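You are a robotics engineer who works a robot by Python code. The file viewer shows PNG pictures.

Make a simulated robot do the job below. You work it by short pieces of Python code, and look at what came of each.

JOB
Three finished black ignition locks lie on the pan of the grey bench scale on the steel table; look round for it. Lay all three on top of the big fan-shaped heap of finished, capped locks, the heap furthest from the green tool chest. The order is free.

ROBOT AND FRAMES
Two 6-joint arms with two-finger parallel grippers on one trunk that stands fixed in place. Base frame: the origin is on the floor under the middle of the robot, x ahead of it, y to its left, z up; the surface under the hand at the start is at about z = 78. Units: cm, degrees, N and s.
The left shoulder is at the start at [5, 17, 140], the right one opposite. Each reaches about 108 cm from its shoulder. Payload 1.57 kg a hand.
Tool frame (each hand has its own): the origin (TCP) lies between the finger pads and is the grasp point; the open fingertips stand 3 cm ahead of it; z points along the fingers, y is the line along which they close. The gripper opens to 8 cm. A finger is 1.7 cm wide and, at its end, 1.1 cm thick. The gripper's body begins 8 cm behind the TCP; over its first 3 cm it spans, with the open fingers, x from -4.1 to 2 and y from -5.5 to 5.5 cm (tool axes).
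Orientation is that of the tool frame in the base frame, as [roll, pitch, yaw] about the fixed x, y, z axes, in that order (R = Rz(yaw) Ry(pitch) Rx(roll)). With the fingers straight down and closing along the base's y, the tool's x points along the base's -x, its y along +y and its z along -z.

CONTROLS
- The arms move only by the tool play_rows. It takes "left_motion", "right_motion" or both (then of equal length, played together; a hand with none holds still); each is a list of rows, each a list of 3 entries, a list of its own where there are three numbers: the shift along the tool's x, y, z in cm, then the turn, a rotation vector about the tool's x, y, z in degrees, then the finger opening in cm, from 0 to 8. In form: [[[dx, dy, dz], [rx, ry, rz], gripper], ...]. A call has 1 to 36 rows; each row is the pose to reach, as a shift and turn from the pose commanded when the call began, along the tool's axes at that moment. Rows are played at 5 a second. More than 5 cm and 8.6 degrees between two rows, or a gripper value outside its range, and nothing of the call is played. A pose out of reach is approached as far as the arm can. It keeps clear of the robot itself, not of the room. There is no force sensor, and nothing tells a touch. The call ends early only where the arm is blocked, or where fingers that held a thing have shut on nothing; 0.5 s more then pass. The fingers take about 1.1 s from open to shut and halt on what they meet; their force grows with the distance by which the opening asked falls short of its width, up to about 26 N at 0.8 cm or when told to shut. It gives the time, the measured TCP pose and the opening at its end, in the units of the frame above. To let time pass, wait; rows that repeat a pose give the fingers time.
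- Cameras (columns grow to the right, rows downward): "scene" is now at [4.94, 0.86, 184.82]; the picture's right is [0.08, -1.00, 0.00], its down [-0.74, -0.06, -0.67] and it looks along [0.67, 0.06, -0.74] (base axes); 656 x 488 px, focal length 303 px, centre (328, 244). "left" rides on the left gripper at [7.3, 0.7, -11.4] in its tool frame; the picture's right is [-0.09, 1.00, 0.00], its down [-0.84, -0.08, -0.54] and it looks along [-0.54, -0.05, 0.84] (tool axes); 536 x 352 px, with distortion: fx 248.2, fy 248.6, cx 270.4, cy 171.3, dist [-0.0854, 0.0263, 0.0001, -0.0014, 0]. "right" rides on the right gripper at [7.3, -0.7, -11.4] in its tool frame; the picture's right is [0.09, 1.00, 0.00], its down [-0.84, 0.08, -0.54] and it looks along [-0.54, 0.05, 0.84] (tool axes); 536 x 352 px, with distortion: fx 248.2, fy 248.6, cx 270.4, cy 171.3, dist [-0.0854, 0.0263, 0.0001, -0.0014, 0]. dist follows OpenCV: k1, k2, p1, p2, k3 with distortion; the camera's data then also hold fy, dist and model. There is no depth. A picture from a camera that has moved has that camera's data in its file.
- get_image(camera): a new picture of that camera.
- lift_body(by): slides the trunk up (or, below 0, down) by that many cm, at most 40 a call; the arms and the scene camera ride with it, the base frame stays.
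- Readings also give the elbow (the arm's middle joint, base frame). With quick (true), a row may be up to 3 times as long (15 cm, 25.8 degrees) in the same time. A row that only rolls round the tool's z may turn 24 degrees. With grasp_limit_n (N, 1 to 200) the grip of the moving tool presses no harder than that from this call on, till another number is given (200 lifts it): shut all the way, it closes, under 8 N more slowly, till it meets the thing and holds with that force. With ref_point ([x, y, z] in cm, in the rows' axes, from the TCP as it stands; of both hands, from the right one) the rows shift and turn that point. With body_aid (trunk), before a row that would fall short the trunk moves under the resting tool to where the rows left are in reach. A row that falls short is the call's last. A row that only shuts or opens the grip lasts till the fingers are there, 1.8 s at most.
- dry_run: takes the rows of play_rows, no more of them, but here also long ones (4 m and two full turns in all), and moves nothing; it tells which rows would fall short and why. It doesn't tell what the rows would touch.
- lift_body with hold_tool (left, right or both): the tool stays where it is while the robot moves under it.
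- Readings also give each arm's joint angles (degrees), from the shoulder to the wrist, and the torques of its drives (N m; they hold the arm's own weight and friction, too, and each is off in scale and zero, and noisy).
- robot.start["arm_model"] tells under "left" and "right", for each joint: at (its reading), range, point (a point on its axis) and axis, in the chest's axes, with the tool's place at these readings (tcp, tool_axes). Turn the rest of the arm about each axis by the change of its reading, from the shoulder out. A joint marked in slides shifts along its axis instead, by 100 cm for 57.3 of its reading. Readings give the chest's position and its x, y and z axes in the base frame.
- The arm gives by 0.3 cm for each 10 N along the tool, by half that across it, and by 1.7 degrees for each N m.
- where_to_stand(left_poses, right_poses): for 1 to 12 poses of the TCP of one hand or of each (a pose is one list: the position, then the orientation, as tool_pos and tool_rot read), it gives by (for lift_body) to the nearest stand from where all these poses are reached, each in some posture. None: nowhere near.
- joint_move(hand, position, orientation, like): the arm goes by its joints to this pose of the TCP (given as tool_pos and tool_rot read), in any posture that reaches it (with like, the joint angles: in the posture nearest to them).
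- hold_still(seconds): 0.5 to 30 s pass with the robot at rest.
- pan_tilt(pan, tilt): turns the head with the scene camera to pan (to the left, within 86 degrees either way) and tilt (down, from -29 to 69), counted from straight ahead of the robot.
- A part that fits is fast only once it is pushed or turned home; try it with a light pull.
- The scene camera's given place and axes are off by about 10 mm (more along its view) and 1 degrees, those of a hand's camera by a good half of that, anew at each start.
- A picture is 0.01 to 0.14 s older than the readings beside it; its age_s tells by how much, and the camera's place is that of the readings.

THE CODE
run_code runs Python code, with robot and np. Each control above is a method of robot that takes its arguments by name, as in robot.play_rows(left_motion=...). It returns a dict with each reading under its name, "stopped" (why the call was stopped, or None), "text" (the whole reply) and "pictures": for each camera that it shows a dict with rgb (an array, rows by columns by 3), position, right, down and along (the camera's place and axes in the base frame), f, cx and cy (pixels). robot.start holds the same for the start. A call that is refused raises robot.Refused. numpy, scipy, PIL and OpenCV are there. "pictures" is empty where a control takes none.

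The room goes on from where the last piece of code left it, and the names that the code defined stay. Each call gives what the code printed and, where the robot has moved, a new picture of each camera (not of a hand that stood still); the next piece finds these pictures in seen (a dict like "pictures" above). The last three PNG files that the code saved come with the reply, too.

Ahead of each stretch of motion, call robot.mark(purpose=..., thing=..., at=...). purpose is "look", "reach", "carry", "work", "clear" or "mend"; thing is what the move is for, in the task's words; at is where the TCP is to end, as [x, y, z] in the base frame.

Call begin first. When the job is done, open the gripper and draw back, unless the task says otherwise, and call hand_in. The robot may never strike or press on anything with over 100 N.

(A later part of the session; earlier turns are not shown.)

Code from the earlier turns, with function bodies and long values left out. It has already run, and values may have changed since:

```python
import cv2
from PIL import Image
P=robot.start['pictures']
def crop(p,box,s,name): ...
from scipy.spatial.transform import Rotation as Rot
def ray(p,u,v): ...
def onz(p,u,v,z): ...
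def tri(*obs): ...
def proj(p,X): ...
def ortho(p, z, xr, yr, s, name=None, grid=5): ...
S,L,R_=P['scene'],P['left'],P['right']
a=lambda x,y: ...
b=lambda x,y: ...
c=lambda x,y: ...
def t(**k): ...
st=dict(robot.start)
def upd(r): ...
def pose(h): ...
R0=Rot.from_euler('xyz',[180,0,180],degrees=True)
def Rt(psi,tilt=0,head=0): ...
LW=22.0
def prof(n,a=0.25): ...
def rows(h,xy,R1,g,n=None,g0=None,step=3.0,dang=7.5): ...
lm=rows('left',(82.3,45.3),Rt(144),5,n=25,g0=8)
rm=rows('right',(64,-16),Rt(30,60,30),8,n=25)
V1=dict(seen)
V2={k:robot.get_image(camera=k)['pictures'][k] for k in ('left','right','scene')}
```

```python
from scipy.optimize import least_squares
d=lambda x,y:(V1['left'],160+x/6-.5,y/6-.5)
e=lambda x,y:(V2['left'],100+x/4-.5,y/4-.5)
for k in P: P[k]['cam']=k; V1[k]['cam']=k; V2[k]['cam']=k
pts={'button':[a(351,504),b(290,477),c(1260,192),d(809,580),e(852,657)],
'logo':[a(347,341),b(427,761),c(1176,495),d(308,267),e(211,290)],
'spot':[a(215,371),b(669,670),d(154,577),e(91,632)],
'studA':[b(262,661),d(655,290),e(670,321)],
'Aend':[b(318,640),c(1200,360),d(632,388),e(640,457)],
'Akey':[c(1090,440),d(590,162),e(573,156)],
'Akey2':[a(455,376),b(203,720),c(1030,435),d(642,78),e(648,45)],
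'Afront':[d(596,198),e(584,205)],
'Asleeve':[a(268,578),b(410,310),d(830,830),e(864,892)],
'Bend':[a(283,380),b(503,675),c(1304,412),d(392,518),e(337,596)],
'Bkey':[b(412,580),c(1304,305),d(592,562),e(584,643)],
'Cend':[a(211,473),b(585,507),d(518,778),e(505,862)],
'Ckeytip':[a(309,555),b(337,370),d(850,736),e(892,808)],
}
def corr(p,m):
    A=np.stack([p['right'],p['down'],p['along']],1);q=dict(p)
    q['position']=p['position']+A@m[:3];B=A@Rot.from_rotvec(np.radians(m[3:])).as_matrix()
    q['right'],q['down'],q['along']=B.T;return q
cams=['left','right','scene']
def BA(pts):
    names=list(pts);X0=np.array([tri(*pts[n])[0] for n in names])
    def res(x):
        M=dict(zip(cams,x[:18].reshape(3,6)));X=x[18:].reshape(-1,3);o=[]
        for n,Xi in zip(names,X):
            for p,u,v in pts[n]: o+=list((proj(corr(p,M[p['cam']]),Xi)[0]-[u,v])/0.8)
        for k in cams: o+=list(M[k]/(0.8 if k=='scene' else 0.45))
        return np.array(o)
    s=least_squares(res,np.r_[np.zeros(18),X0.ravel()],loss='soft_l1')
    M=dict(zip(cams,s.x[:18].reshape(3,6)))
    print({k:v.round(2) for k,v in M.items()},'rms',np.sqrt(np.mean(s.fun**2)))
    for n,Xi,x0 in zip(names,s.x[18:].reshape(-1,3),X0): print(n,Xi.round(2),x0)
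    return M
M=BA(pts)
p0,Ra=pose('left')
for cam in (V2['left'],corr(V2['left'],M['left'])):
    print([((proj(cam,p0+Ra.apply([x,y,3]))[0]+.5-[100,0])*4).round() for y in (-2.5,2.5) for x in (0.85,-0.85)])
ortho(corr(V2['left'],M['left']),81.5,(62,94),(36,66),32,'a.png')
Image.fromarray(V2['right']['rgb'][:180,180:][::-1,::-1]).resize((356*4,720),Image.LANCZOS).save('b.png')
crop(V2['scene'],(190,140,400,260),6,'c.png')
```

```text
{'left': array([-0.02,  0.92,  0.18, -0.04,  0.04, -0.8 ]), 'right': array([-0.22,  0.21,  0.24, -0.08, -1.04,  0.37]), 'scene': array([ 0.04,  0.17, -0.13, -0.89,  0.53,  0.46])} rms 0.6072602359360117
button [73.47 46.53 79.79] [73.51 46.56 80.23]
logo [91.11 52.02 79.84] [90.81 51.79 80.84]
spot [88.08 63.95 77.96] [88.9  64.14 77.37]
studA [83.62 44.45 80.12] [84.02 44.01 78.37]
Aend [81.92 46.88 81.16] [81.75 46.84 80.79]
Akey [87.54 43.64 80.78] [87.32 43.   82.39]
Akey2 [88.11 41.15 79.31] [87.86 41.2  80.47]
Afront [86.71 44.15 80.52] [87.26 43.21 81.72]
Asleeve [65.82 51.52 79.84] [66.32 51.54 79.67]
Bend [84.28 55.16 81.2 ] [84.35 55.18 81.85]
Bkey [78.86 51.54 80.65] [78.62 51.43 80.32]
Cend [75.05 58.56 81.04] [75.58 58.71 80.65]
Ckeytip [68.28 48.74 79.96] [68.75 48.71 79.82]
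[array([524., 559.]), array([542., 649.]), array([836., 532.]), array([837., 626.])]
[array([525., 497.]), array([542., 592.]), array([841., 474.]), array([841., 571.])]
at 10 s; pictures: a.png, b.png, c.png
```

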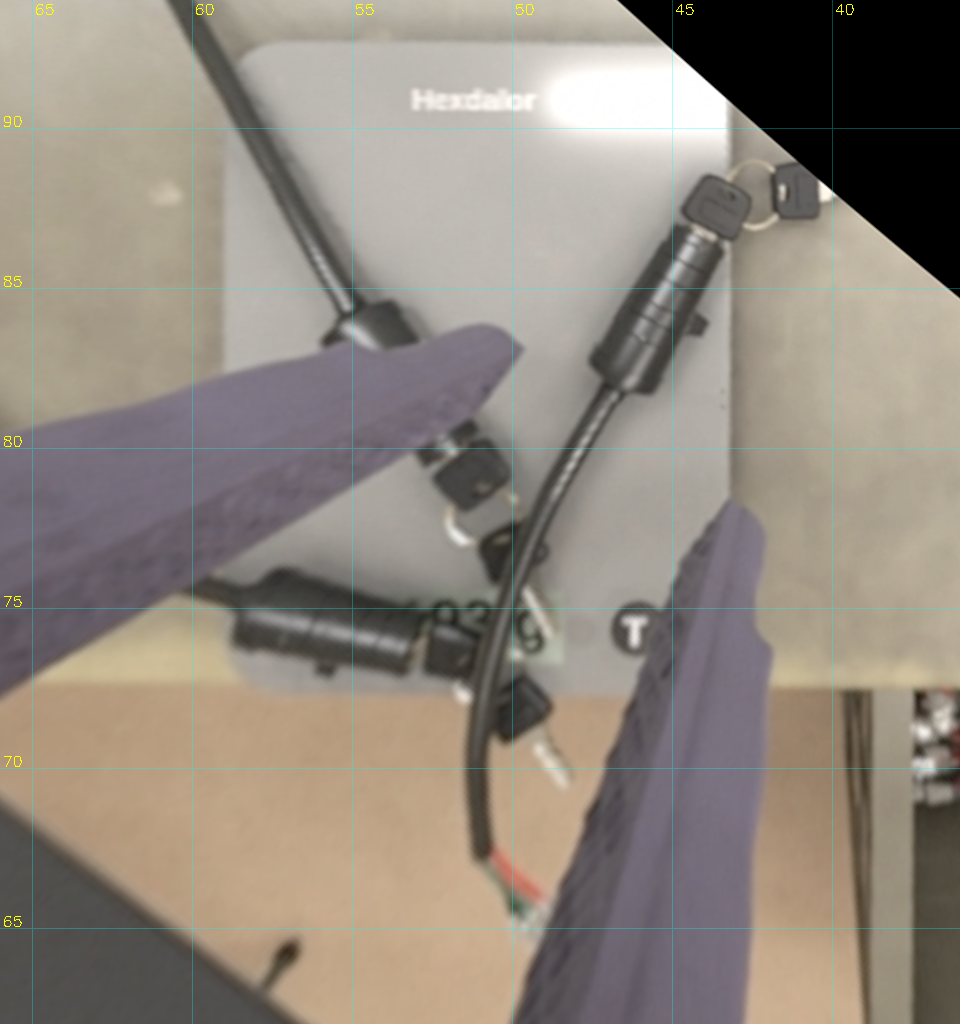

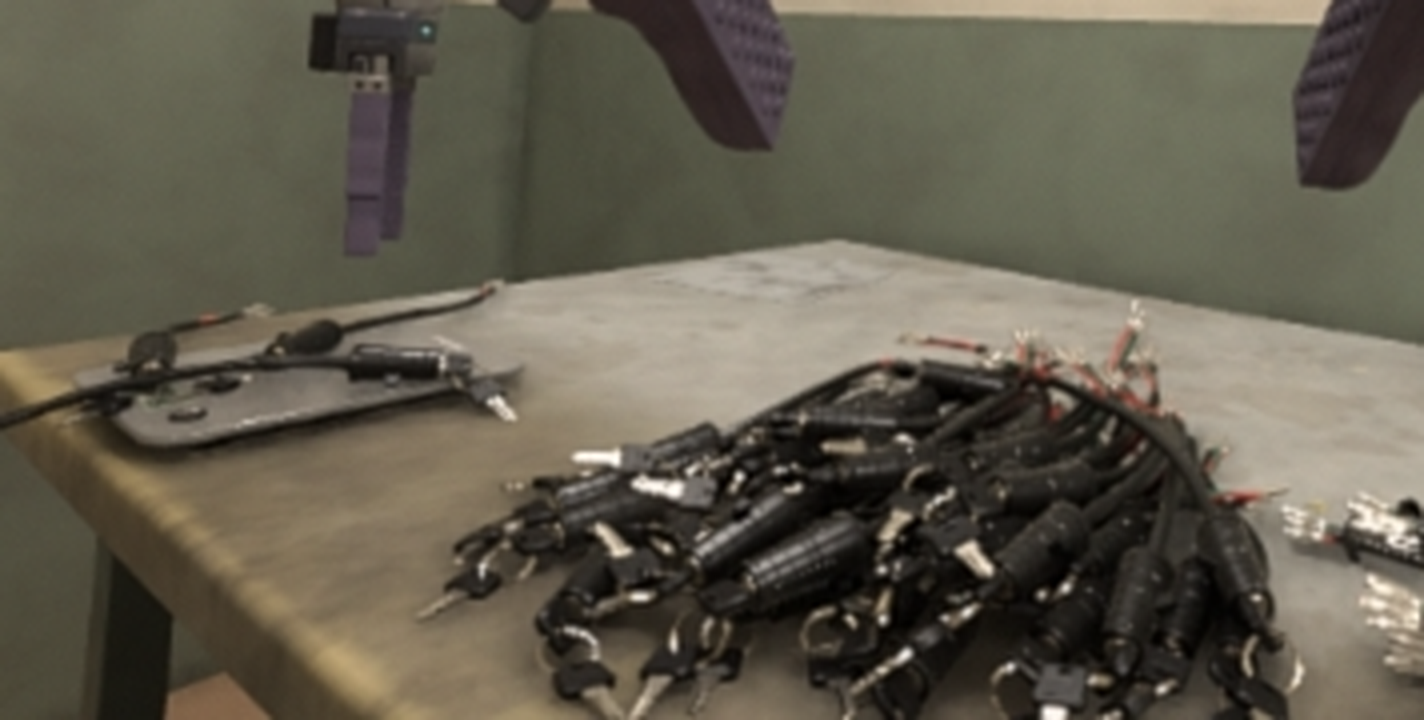

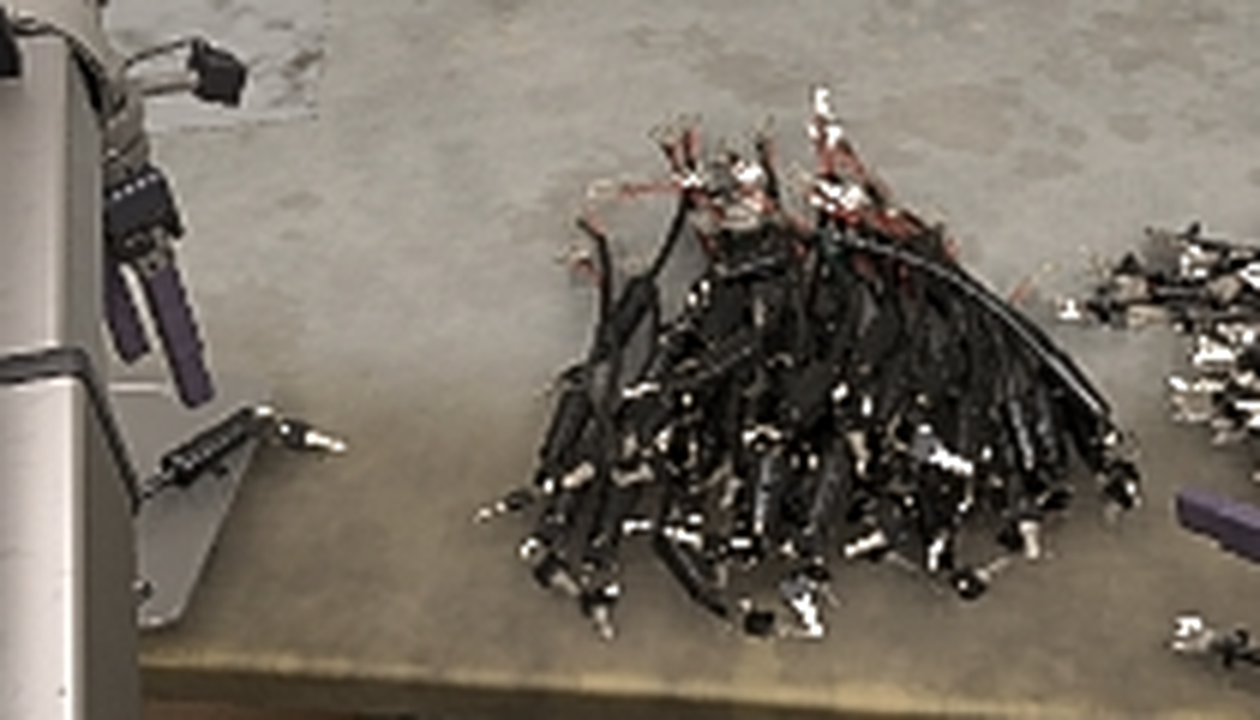

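```python
def look(*ks):
    o={}
    for k in ks or cams:
        p=robot.get_image(camera=k)['pictures'][k];p['cam']=k;o[k]=p
    return o
C=lambda p:corr(p,M[p['cam']])
def side(p,name,box=(180,0,536,180),s=4):
    im=p['rgb'][box[1]:box[3],box[0]:box[2]][::-1,::-1]
    im=(255*(im/255.)**0.7).astype(np.uint8)
    Image.fromarray(im).resize((im.shape[1]*s,im.shape[0]*s),Image.LANCZOS).save(name)
def toz(z): return upd(robot.lift_body(by=round(z-st['left_tool_pos'][2],2)))
robot.mark(purpose='reach',thing='first black ignition lock on the scale',at=[83.0,46.1,83.2])
upd(robot.play_rows(left_motion=rows('left',(83.0,46.15),Rt(150),5,n=3)))
toz(83.25)
V3=look()
crop(V3['left'],(150,20,400,220),5,'a.png')
side(V3['right'],'b.png')
```

```text
stopped: None t 10.7
  left_tool_pos [83.01, 46.11, 91.92]
  left_tool_rot [-179.9, 0.0, -30.0]
  left_width 4.99
  left_joint angles [20.4, 0.0, 12.4, 12.4, -0.2, -89.9, 129.6]
  left_joint torques [-0.66, 0.0, -0.22, 0.01, -0.06, 0.1, 0.03]
  right_tool_pos [63.86, -16.06, 102.87]
  chest position [0.15, 0.02, 113.92]
stopped: None t 12.3
  left_tool_pos [83.21, 46.07, 83.23]
  left_tool_rot [-179.8, 0.0, -30.1]
  left_width 4.99
  left_joint angles [20.4, 0.0, 12.4, 12.4, -0.2, -89.9, 129.6]
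  left_joint torques [-0.08, 0.01, 0.2, 0.27, -0.01, -0.01, -0.03]
  right_tool_pos [63.85, -16.03, 94.29]
  chest position [0.09, 0.0, 105.22]
at 12 s; pictures: scene, right, left, a.png, b.png
```

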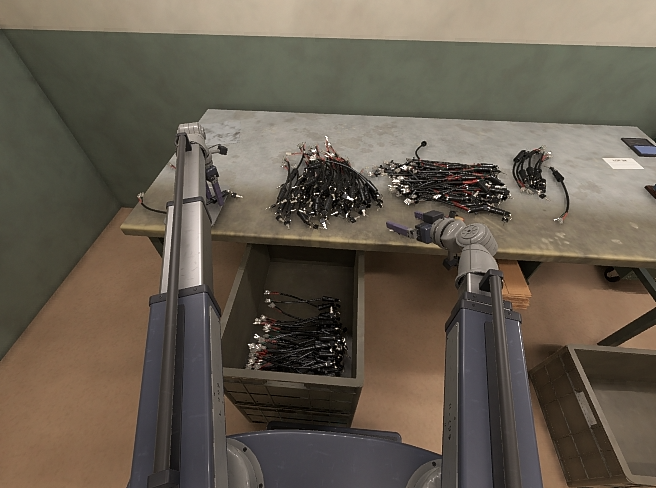

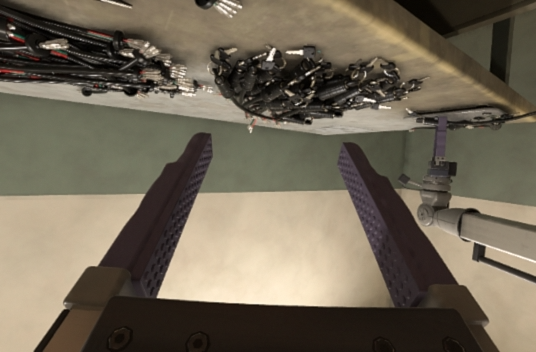

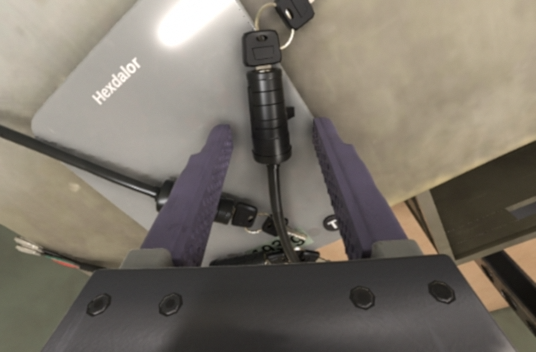

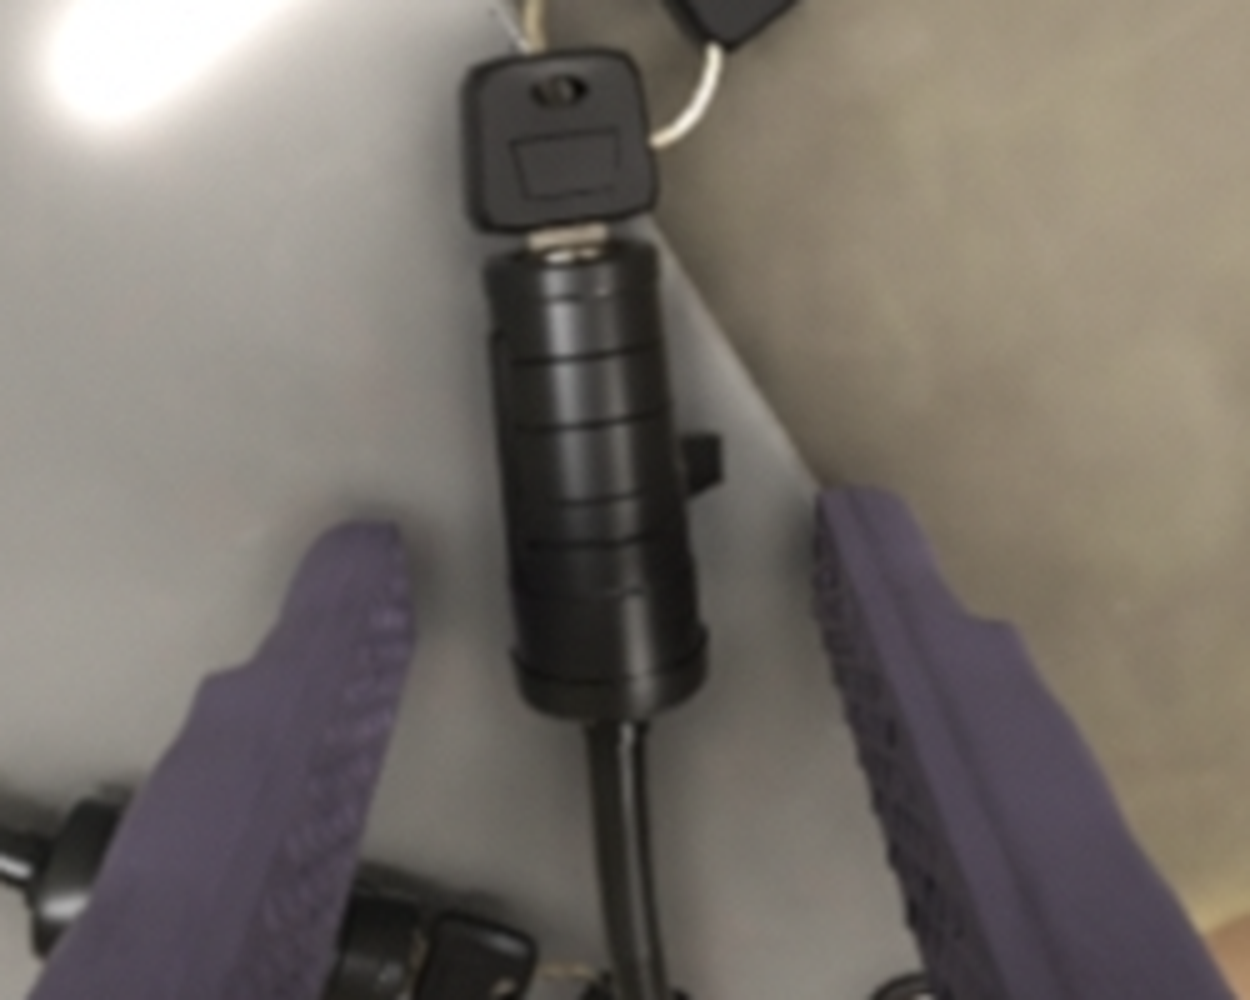

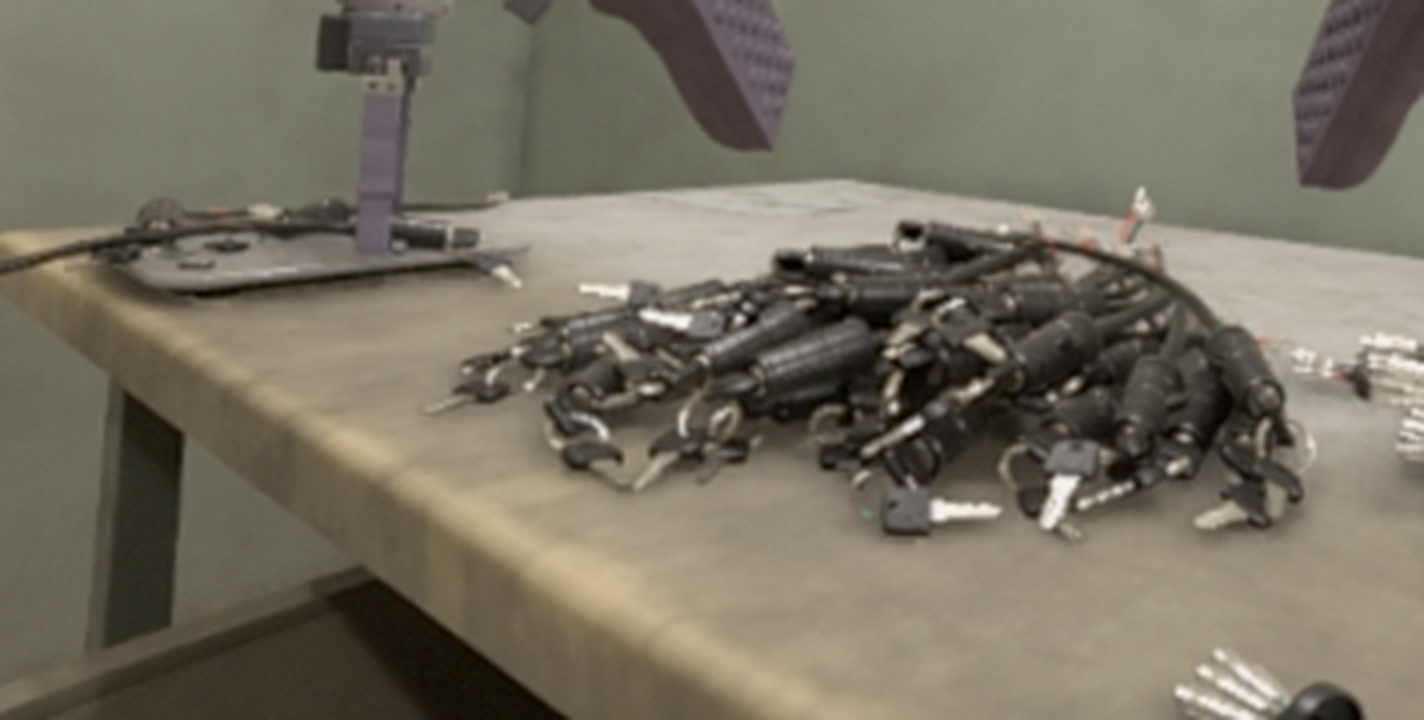

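```python
f2=lambda x,y:(V2['right'],535-(x/4-.5),179-(y/4-.5))
f3=lambda x,y:(V3['right'],535-(x/4-.5),179-(y/4-.5))
s2=lambda x,y:(V2['scene'],190+x/6-.5,140+y/6-.5)
pts['button']+=[f2(187,413),f3(197,264)]
pts['logo']+=[(V3['left'],117,81)]
pts['Akey']+=[(V3['left'],262,48)]
pts['Akeytip']=[a(494,382),c(970,430),f2(516,419),f3(521,286),s2(344,449)]
pts['h1']=[a(682,533),c(735,133),f2(418,616),f3(425,411),s2(610,636)]
pts['h2']=[c(302,352),f2(990,575),f3(1003,360),s2(970,470)]
pts['h3']=[a(833,102),c(434,875),f2(1137,300),f3(1142,188),s2(821,90)]
pts['h4']=[c(778,338),f2(573,458),f3(580,290)]
M=BA(pts)
def warp(p,z,xr,yr,s):
    xs=np.arange(xr[1],xr[0],-1/s);ys=np.arange(yr[1],yr[0],-1/s);Y,X=np.meshgrid(ys,xs)
    uv=proj(p,np.stack([X.ravel(),Y.ravel(),np.full(X.size,z)],1)).reshape(X.shape+(2,)).astype(np.float32)
    return cv2.remap(cv2.cvtColor(p['rgb'],cv2.COLOR_RGB2GRAY),uv[...,0],uv[...,1],cv2.INTER_LINEAR).astype(np.float32)
def sweep(pa,pb,box,zs=None,ds=None,w=7):
    u,v=np.meshgrid(np.arange(box[0],box[2]),np.arange(box[1],box[3]))
    K=np.array([[pa['f'],0,pa['cx']],[0,pa['fy'],pa['cy']],[0,0,1]])
    n=cv2.undistortPoints(np.stack([u.ravel(),v.ravel()],1).astype(float)[:,None],K,np.array(pa['dist']))[:,0]
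    D=n[:,:1]*pa['right']+n[:,1:]*pa['down']+pa['along']
    g=lambda p:np.log(cv2.cvtColor(p['rgb'],cv2.COLOR_RGB2GRAY).astype(np.float32)+15)
    A=g(pa)[box[1]:box[3],box[0]:box[2]];G=g(pb);bl=lambda x:cv2.blur(x,(w,w))
    best=np.full(A.shape,-1.);Xb=np.zeros(A.shape+(3,))
    for dd in ds:
        X=pa['position']+D*dd;uv=proj(pb,X).reshape(A.shape+(2,)).astype(np.float32)
        B=cv2.remap(G,uv[...,0],uv[...,1],cv2.INTER_LINEAR)
        sc=(bl(A*B)-bl(A)*bl(B))/np.sqrt(np.maximum(bl(A*A)-bl(A)**2,0)*np.maximum(bl(B*B)-bl(B)**2,0)+1e-5)
        m=sc>best;best[m]=sc[m];Xb[m]=X.reshape(A.shape+(3,))[m]
    return Xb,best
Xb,sc=sweep(C(V2['right']),C(V3['right']),(215,0,430,100),ds=np.arange(35,85,0.25))
def table(Q,xs=range(112,73,-3),ys=range(27,-10,-3),h=1.5):
    print('    ',' '.join('%5d'%y for y in ys))
    for x in xs:
        o=[]
        for y in ys:
            q=Q[(abs(Q[:,0]-x)<h)&(abs(Q[:,1]-y)<h),2];o.append('%5.1f'%np.percentile(q,80) if len(q)>4 else '    .')
        print('%4d'%x,' '.join(o))
Q=Xb[sc>0.8];table(Q)
ortho(C(R_),85,(70,122),(-15,32),20,'a.png')
```

```text
{'left': array([ 0.03,  0.86,  0.01, -0.15, -0.04, -0.67]), 'right': array([-0.35,  0.  ,  0.43,  0.03, -0.89,  0.78]), 'scene': array([-0.17, -0.16, -0.41, -0.85,  0.63,  0.08])} rms 0.574918918690578
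button [73.52 46.47 79.96] [73.1  46.76 79.6 ]
logo [91.09 51.93 80.01] [91.07 51.76 80.49]
spot [88.16 63.91 78.04] [88.9  64.14 77.37]
studA [83.66 44.37 80.22] [84.02 44.01 78.37]
Aend [81.96 46.8  81.27] [81.75 46.84 80.79]
Akey [87.5  43.57 80.94] [87.55 43.04 82.17]
Akey2 [88.13 41.06 79.45] [87.86 41.2  80.47]
Afront [86.73 44.13 80.15] [87.26 43.21 81.72]
Asleeve [65.83 51.51 79.95] [66.32 51.54 79.67]
Bend [84.34 55.09 81.31] [84.35 55.18 81.85]
Bkey [78.9  51.49 80.76] [78.62 51.43 80.32]
Cend [75.1  58.53 81.13] [75.58 58.71 80.65]
Ckeytip [68.3  48.71 80.07] [68.75 48.71 79.82]
Akeytip [88.69 38.22 78.21] [88.91 39.91 78.02]
h1 [73.6  18.66 78.54] [73.81 19.82 78.46]
h2 [85.09 -1.94 82.86] [85.56 -0.88 82.6 ]
h3 [120.25   9.92  86.19] [122.12  11.9   86.04]
h4 [82.88 22.62 81.56] [82.6  24.28 80.67]
        27    24    21    18    15    12     9     6     3     0    -3    -6    -9
 112     .     .  83.5  83.5     .  83.3     .  83.8  81.6  81.1     .     .     .
 109     .     .     .     .     .     .  81.1  83.1     .  81.0     .     .     .
 106  75.9  82.2     .  78.9     .  84.4  84.3  84.5     .     .     .  81.0     .
 103     .  82.4  82.3     .  84.6  84.4     .  84.8  84.0  84.3  77.8  81.4     .
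 100     .  77.3  82.6     .  84.9  83.8     .     .  73.0  84.0  84.2  82.2  80.7
  97     .     .  83.3     .  83.7     .  85.5  83.9     .     .  83.9  83.6  80.0
  94     .  81.3  81.8  83.7  81.3  83.5     .  77.2  71.2  83.9  82.1  82.5  82.4
  91  67.1  81.5  82.0  84.1     .  83.7  77.3  83.6  71.9  84.1  83.3  81.3  81.1
  88     .  81.1     .  81.5  82.9  76.9  85.4  83.0  82.9  83.9  83.0  81.3  79.8
  85     .  68.4  82.2  81.2  80.8  89.9  82.8  82.7  82.2  83.5  82.8  80.6  82.4
  82  80.0  80.4  82.4  80.2     .     .  82.3  82.1  80.3  82.4  82.1     .     .
  79     .  79.6  79.6  79.8  81.5  80.6  81.4  80.0  82.8     .     .     .     .
  76     .  79.7  79.6  79.1     .  79.9  79.5  79.3     .     .     .     .     .
at 12 s; pictures: a.png
```

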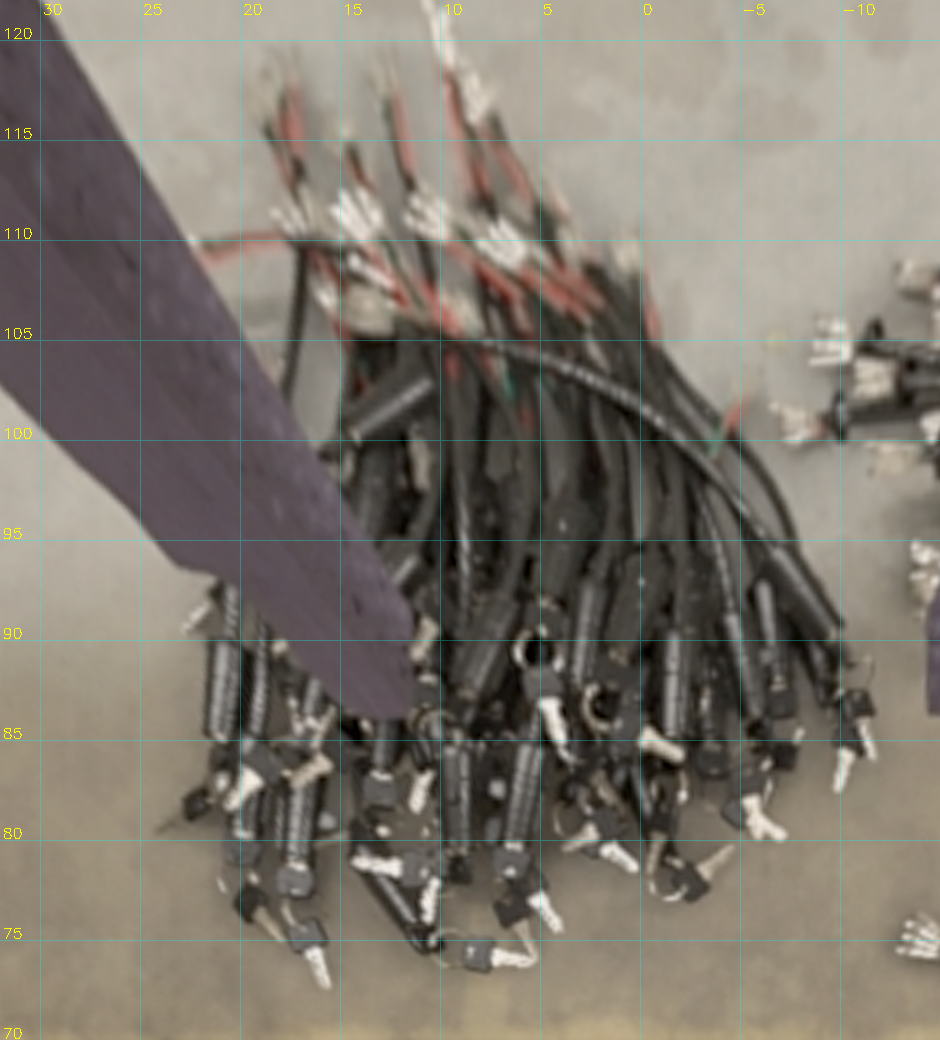

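```python
upd(robot.play_rows(left_motion=[[[0,0,0],[0,0,0],0]],grasp_limit_n=22))
if 1.6<st['left_width']<3.2:
    robot.mark(purpose='carry',thing='first black ignition lock to the top of the fan-shaped heap',at=[91,2,88])
    toz(95)
V4=look()
side(V4['right'],'b.png')
crop(V4['scene'],(110,110,400,280),5,'c.png')
```

```text
stopped: None t 13.7
  left_tool_pos [83.22, 46.07, 83.22]
  left_tool_rot [180.0, 0.1, -30.1]
  left_width 2.19
  left_joint angles [20.4, 0.0, 12.4, 12.4, -0.2, -90.1, 129.6]
  left_joint torques [-0.07, 0.01, 0.28, 0.37, 0.02, -0.07, 0.01]
  right_tool_pos [63.86, -16.03, 94.27]
  chest position [0.09, 0.0, 105.21]
stopped: None t 15.6
  left_tool_pos [83.06, 46.11, 94.92]
  left_tool_rot [180.0, 0.1, -30.1]
  left_width 2.19
  left_joint angles [20.4, 0.0, 12.4, 12.4, -0.2, -90.1, 129.6]
  left_joint torques [-0.55, 0.0, 0.09, 0.16, -0.01, -0.02, 0.0]
  right_tool_pos [63.86, -16.13, 105.99]
  chest position [0.15, 0.06, 117.02]
at 16 s; pictures: scene, right, left, b.png, c.png
```

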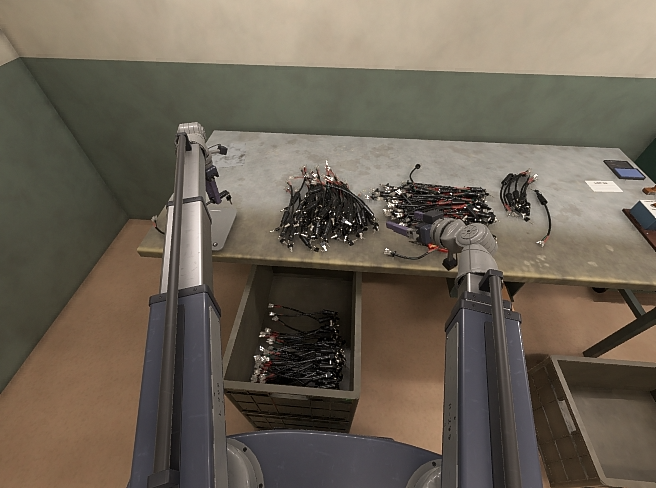

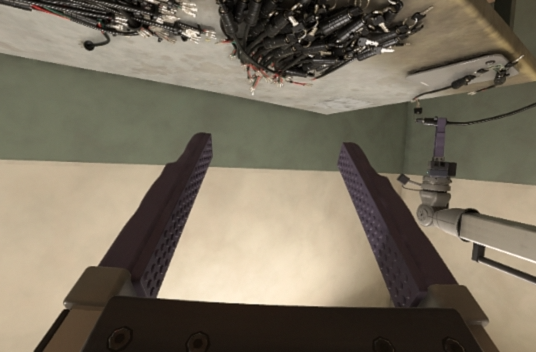

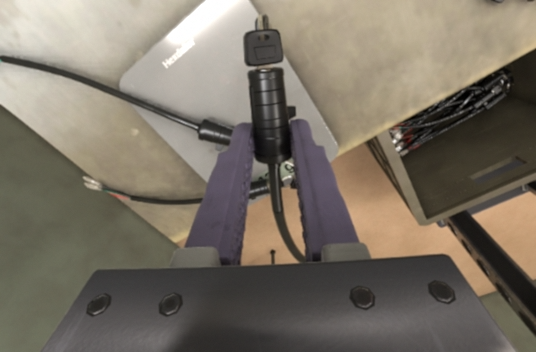

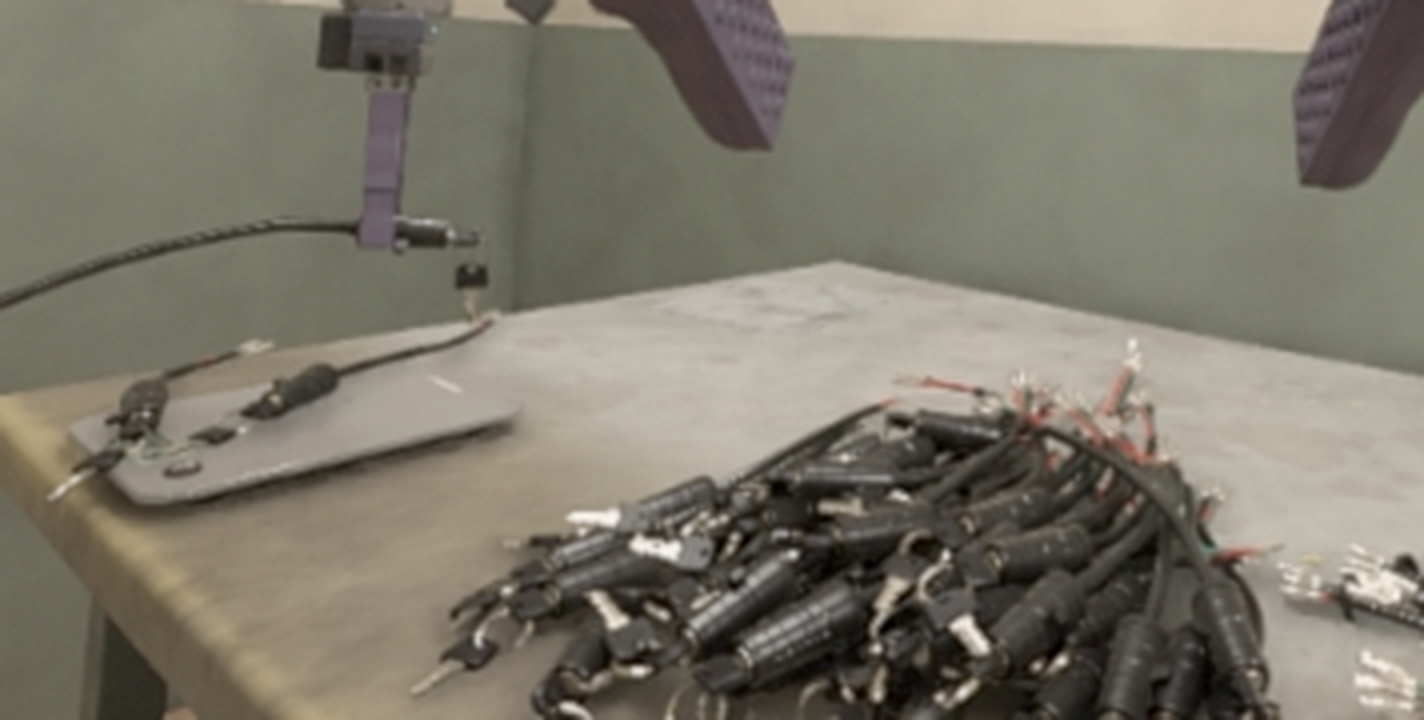

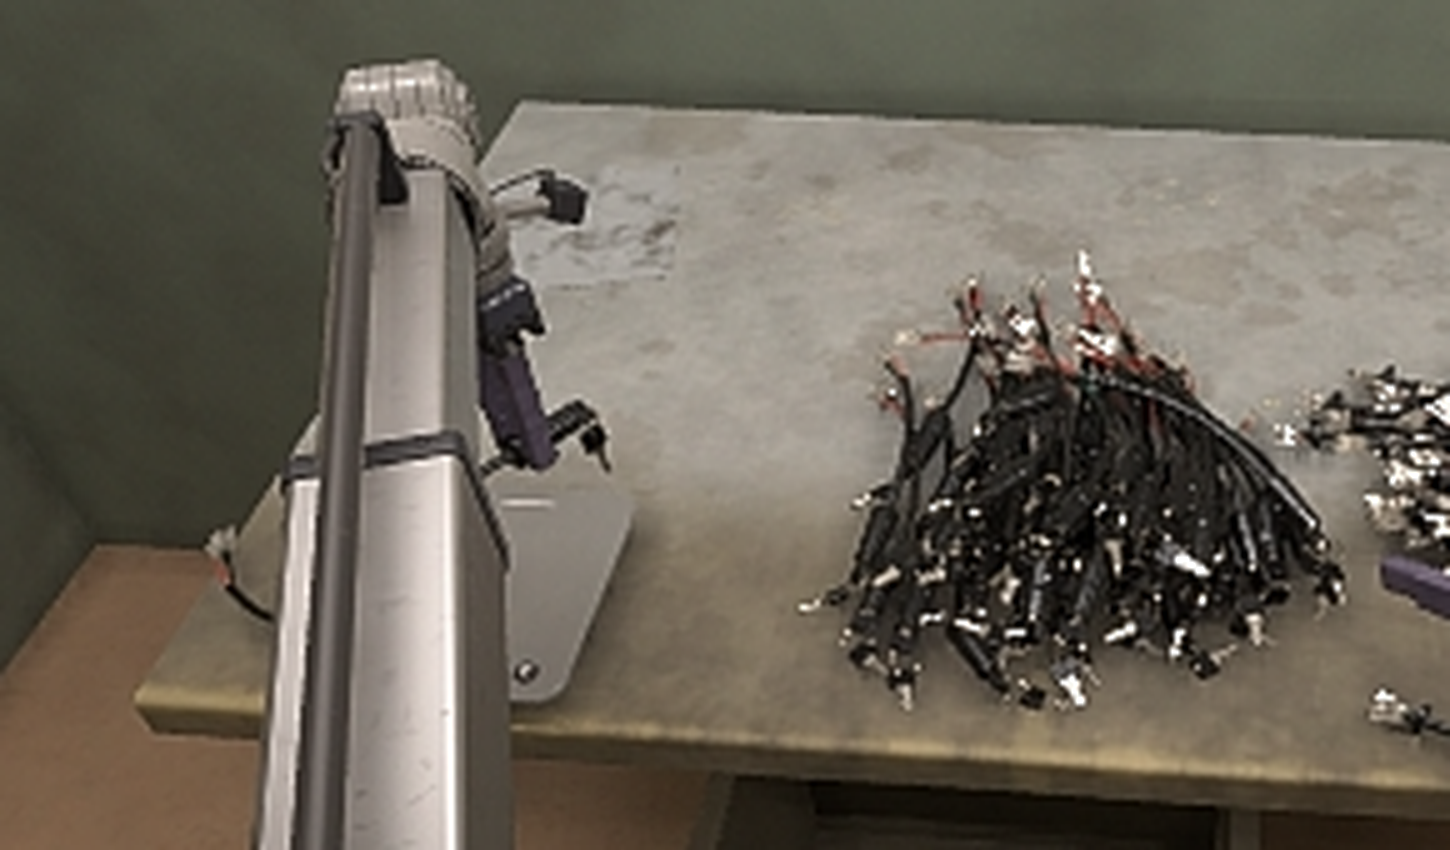

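```python
def ony(p,u,v,y):
    o,dd=ray(p,u,v); return (o+dd*(y-o[1])/dd[1]).round(1)
fs=lambda V,x,y:(C(V['right']),535-(x/4-.5),179-(y/4-.5))
print('cable',ony(*fs(V4,0,303),51.5),ony(*fs(V4,130,255),50.5),ony(*fs(V4,350,228),46.8),'before',ony(*fs(V3,0,268),51.5))
print('key',ony(*fs(V4,476,322),43.2))
lm=rows('left',(92.5,2.5),Rt(-3,8,-3),0,n=26)
t(left_motion=lm)
```

```text
cable [66.4 51.5 89.5] [71.5 50.5 91.7] [81.7 46.8 92.9] before [66.3 51.5 79.8]
key [88.5 43.2 86.6]
every row is in reach
--
at 16 s; pictures: scene
```

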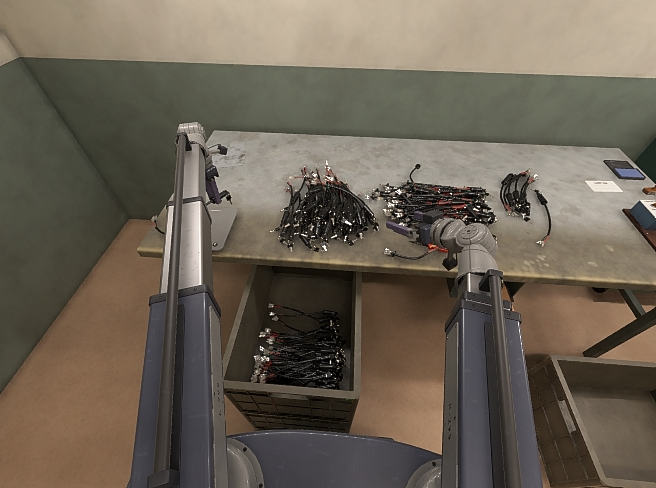

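```python
robot.mark(purpose='carry',thing='first black ignition lock to the top of the fan-shaped heap',at=[92.5,2.5,88])
upd(robot.play_rows(left_motion=lm))
V5=look()
side(V5['right'],'b.png')
crop(V5['scene'],(110,110,400,280),5,'c.png')
ortho(C(V5['left']),84,(80,122),(-15,28),22,'a.png')
```

```text
stopped: None t 21.3
  left_tool_pos [92.4, 2.64, 95.25]
  left_tool_rot [-179.9, 8.0, 177.1]
  left_width 2.19
  left_joint angles [-9.6, 0.0, 13.0, 13.0, -0.8, -82.0, 6.8]
  left_joint torques [-0.31, 0.02, -0.22, -0.25, -0.03, 0.23, 0.03]
  right_tool_pos [63.92, -16.01, 106.08]
  chest position [0.03, -0.07, 116.98]
at 22 s; pictures: scene, left, b.png, c.png, a.png
```

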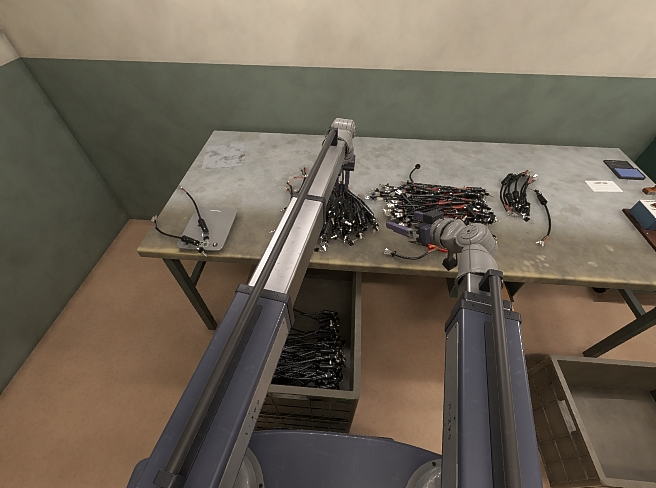

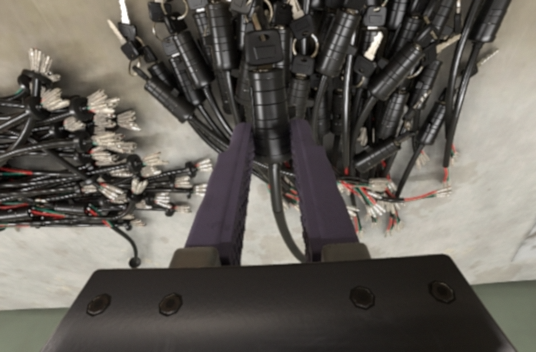

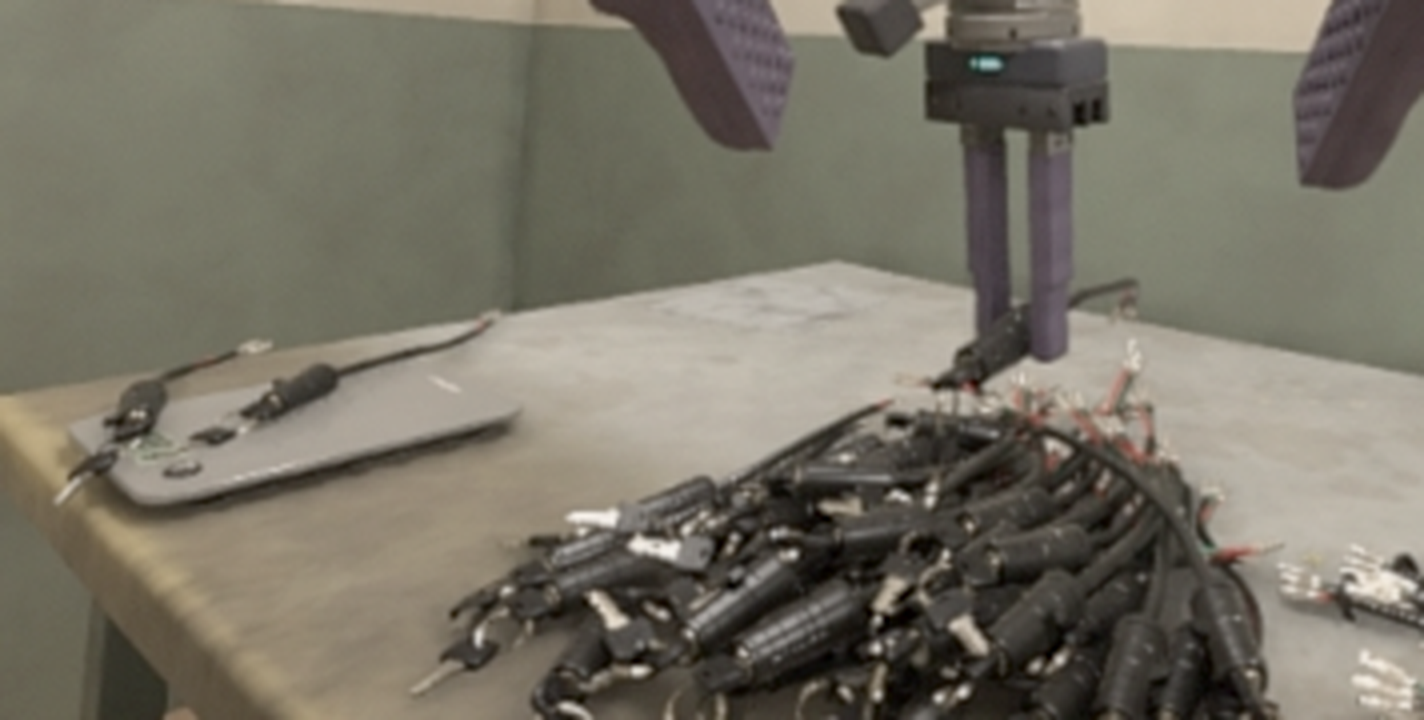

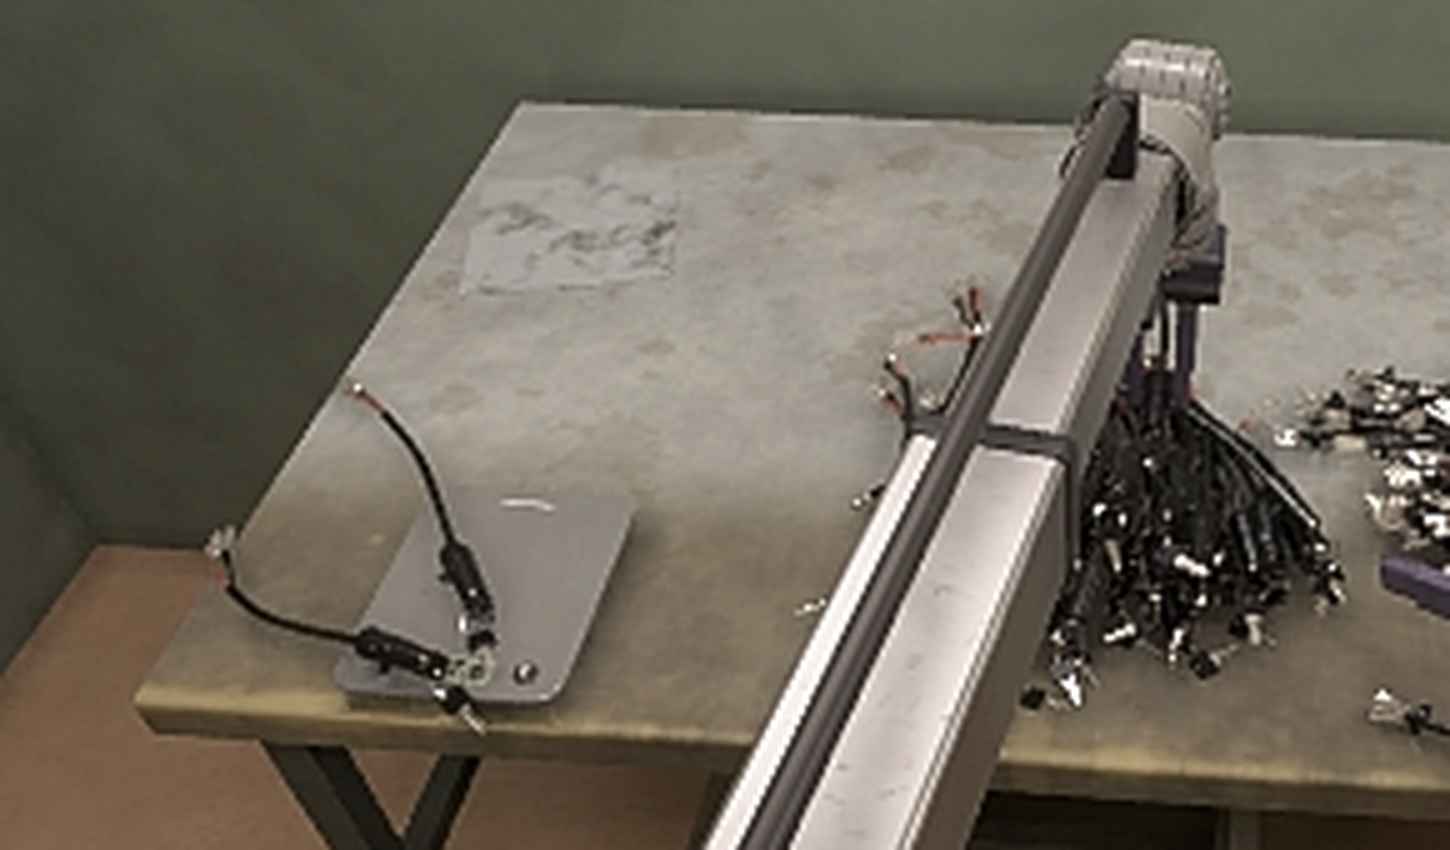

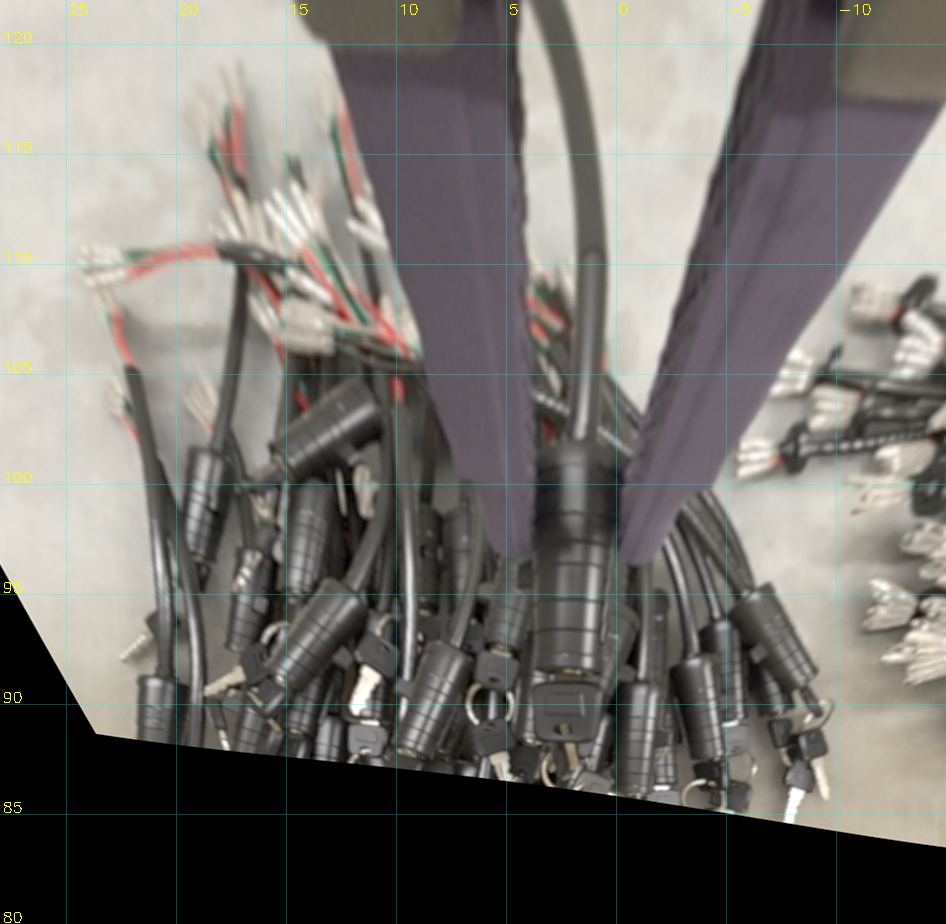

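```python
def zsweep(pa,pb,xr=(84,108),yr=(-6,20),s=5,w=13,zs=np.arange(79,88,0.2)):
    best=None
    for z in zs:
        A=cv2.GaussianBlur(np.log(warp(pa,z,xr,yr,s)+15),(0,0),0.8);B=cv2.GaussianBlur(np.log(warp(pb,z,xr,yr,s)+15),(0,0),0.8);bl=lambda x:cv2.blur(x,(w,w))
        sc=(bl(A*B)-bl(A)*bl(B))/np.sqrt(np.maximum(bl(A*A)-bl(A)**2,0)*np.maximum(bl(B*B)-bl(B)**2,0)+1e-5)
        if best is None: best=sc;Z=np.full(sc.shape,z)
        m=sc>best;best[m]=sc[m];Z[m]=z
    Y,X=np.meshgrid(np.arange(yr[1],yr[0],-1/s),np.arange(xr[1],xr[0],-1/s))
    return np.stack([X,Y,Z],-1),best
Xz,bz=zsweep(C(V5['left']),C(R_))
table(Xz[bz>0.7],range(106,84,-2),range(18,-6,-2),1)
table(Q,range(106,82,-2),range(18,-6,-2),1)
# barrels under the lock, axis points in start view (ortho at 85) against the side view
def fromortho(p,x,y,z): 
    u,v=proj(p,[x,y,z])[0];return (p,u,v)
for nm,xy,px in [('b(-0.3) front',(89.3,0.3),(1012,302)),('b(-1.8) front',(85.5,-1.8),(1015,378)),('b(8) front',(87.2,8.7),(848,297))]:
    print(nm,tri(fromortho(C(R_),*xy,85),fs(V3,*px)))
side(V3['right'],'a.png',box=(215,40,375,140),s=8)
```

```text
18    16    14    12    10     8     6     4     2     0    -2    -4
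 106  82.0  83.0  84.4  84.6  84.4  80.0     .  81.4  81.6  84.2     .     .
 104  82.4  83.8  84.6  85.4  85.6  81.8     .  79.8     .  81.4  81.1     .
 102  86.6  84.4  85.6  86.4  86.2  83.0  85.0  80.6  81.0     .     .     .
 100     .  80.3  85.8  87.0  87.2  82.0  86.5  81.2  81.8     .     .     .
  98  79.8  81.2  83.8  87.8  87.8  81.7  87.6  82.4  81.9     .     .  87.0
  96     .     .  84.4  86.2  87.6  81.8  82.4     .     .  81.8  87.8  87.8
  94     .     .  84.4  87.6  87.8  81.8  82.8  83.7     .  82.2  82.0     .
  92     .  80.2  81.4  81.6  80.8  82.6     .     .     .  82.8  82.2  80.6
  90  87.8     .     .  83.0  81.2  82.4     .     .  83.6  83.0  82.6  81.0
  88     .     .     .     .  81.4  82.8     .     .     .  82.2  83.4     .
  86     .     .     .     .     .     .     .     .  82.6  81.3     .     .
        18    16    14    12    10     8     6     4     2     0    -2    -4
 106  78.9  78.4     .  84.4  84.2  84.3  84.3     .     .     .     .     .
 104     .     .     .  84.3     .     .  84.6  84.5  84.0     .  77.7     .
 102     .     .  84.5  84.3     .     .     .  79.6  79.8  84.3  83.9     .
 100     .  85.2  84.9     .     .     .     .     .     .     .  84.3     .
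  98     .  84.4     .     .     .  85.7  83.9     .  72.7     .     .  83.9
  96  83.6     .  83.8     .     .  85.4  83.6     .     .     .     .     .
  94  83.8     .  81.2  83.5     .     .     .  70.8     .     .  82.2  82.2
  92  83.6     .     .  83.5  77.3     .     .  71.8     .  85.9  84.1  81.7
  90  84.2     .     .     .     .  83.4  83.5     .     .  84.1  83.9  82.7
  88     .     .  82.8     .  85.7  83.3  83.0  82.8  84.2  83.8  83.1  83.2
  86  81.3  80.9     .     .  83.1  83.1  82.8  82.5  88.4  88.4  83.3  82.7
  84  81.2     .  90.0     .  82.7  82.7  82.5  81.7  82.4  83.1  82.8  80.4
b(-0.3) front (array([89.66,  0.56, 84.04]), [0.22, 0.22])
b(-1.8) front (array([86.87, -1.55, 81.73]), [0.12, 0.12])
b(8) front (array([88.24,  9.28, 82.91]), [0.04, 0.04])
at 22 s; pictures: a.png
```

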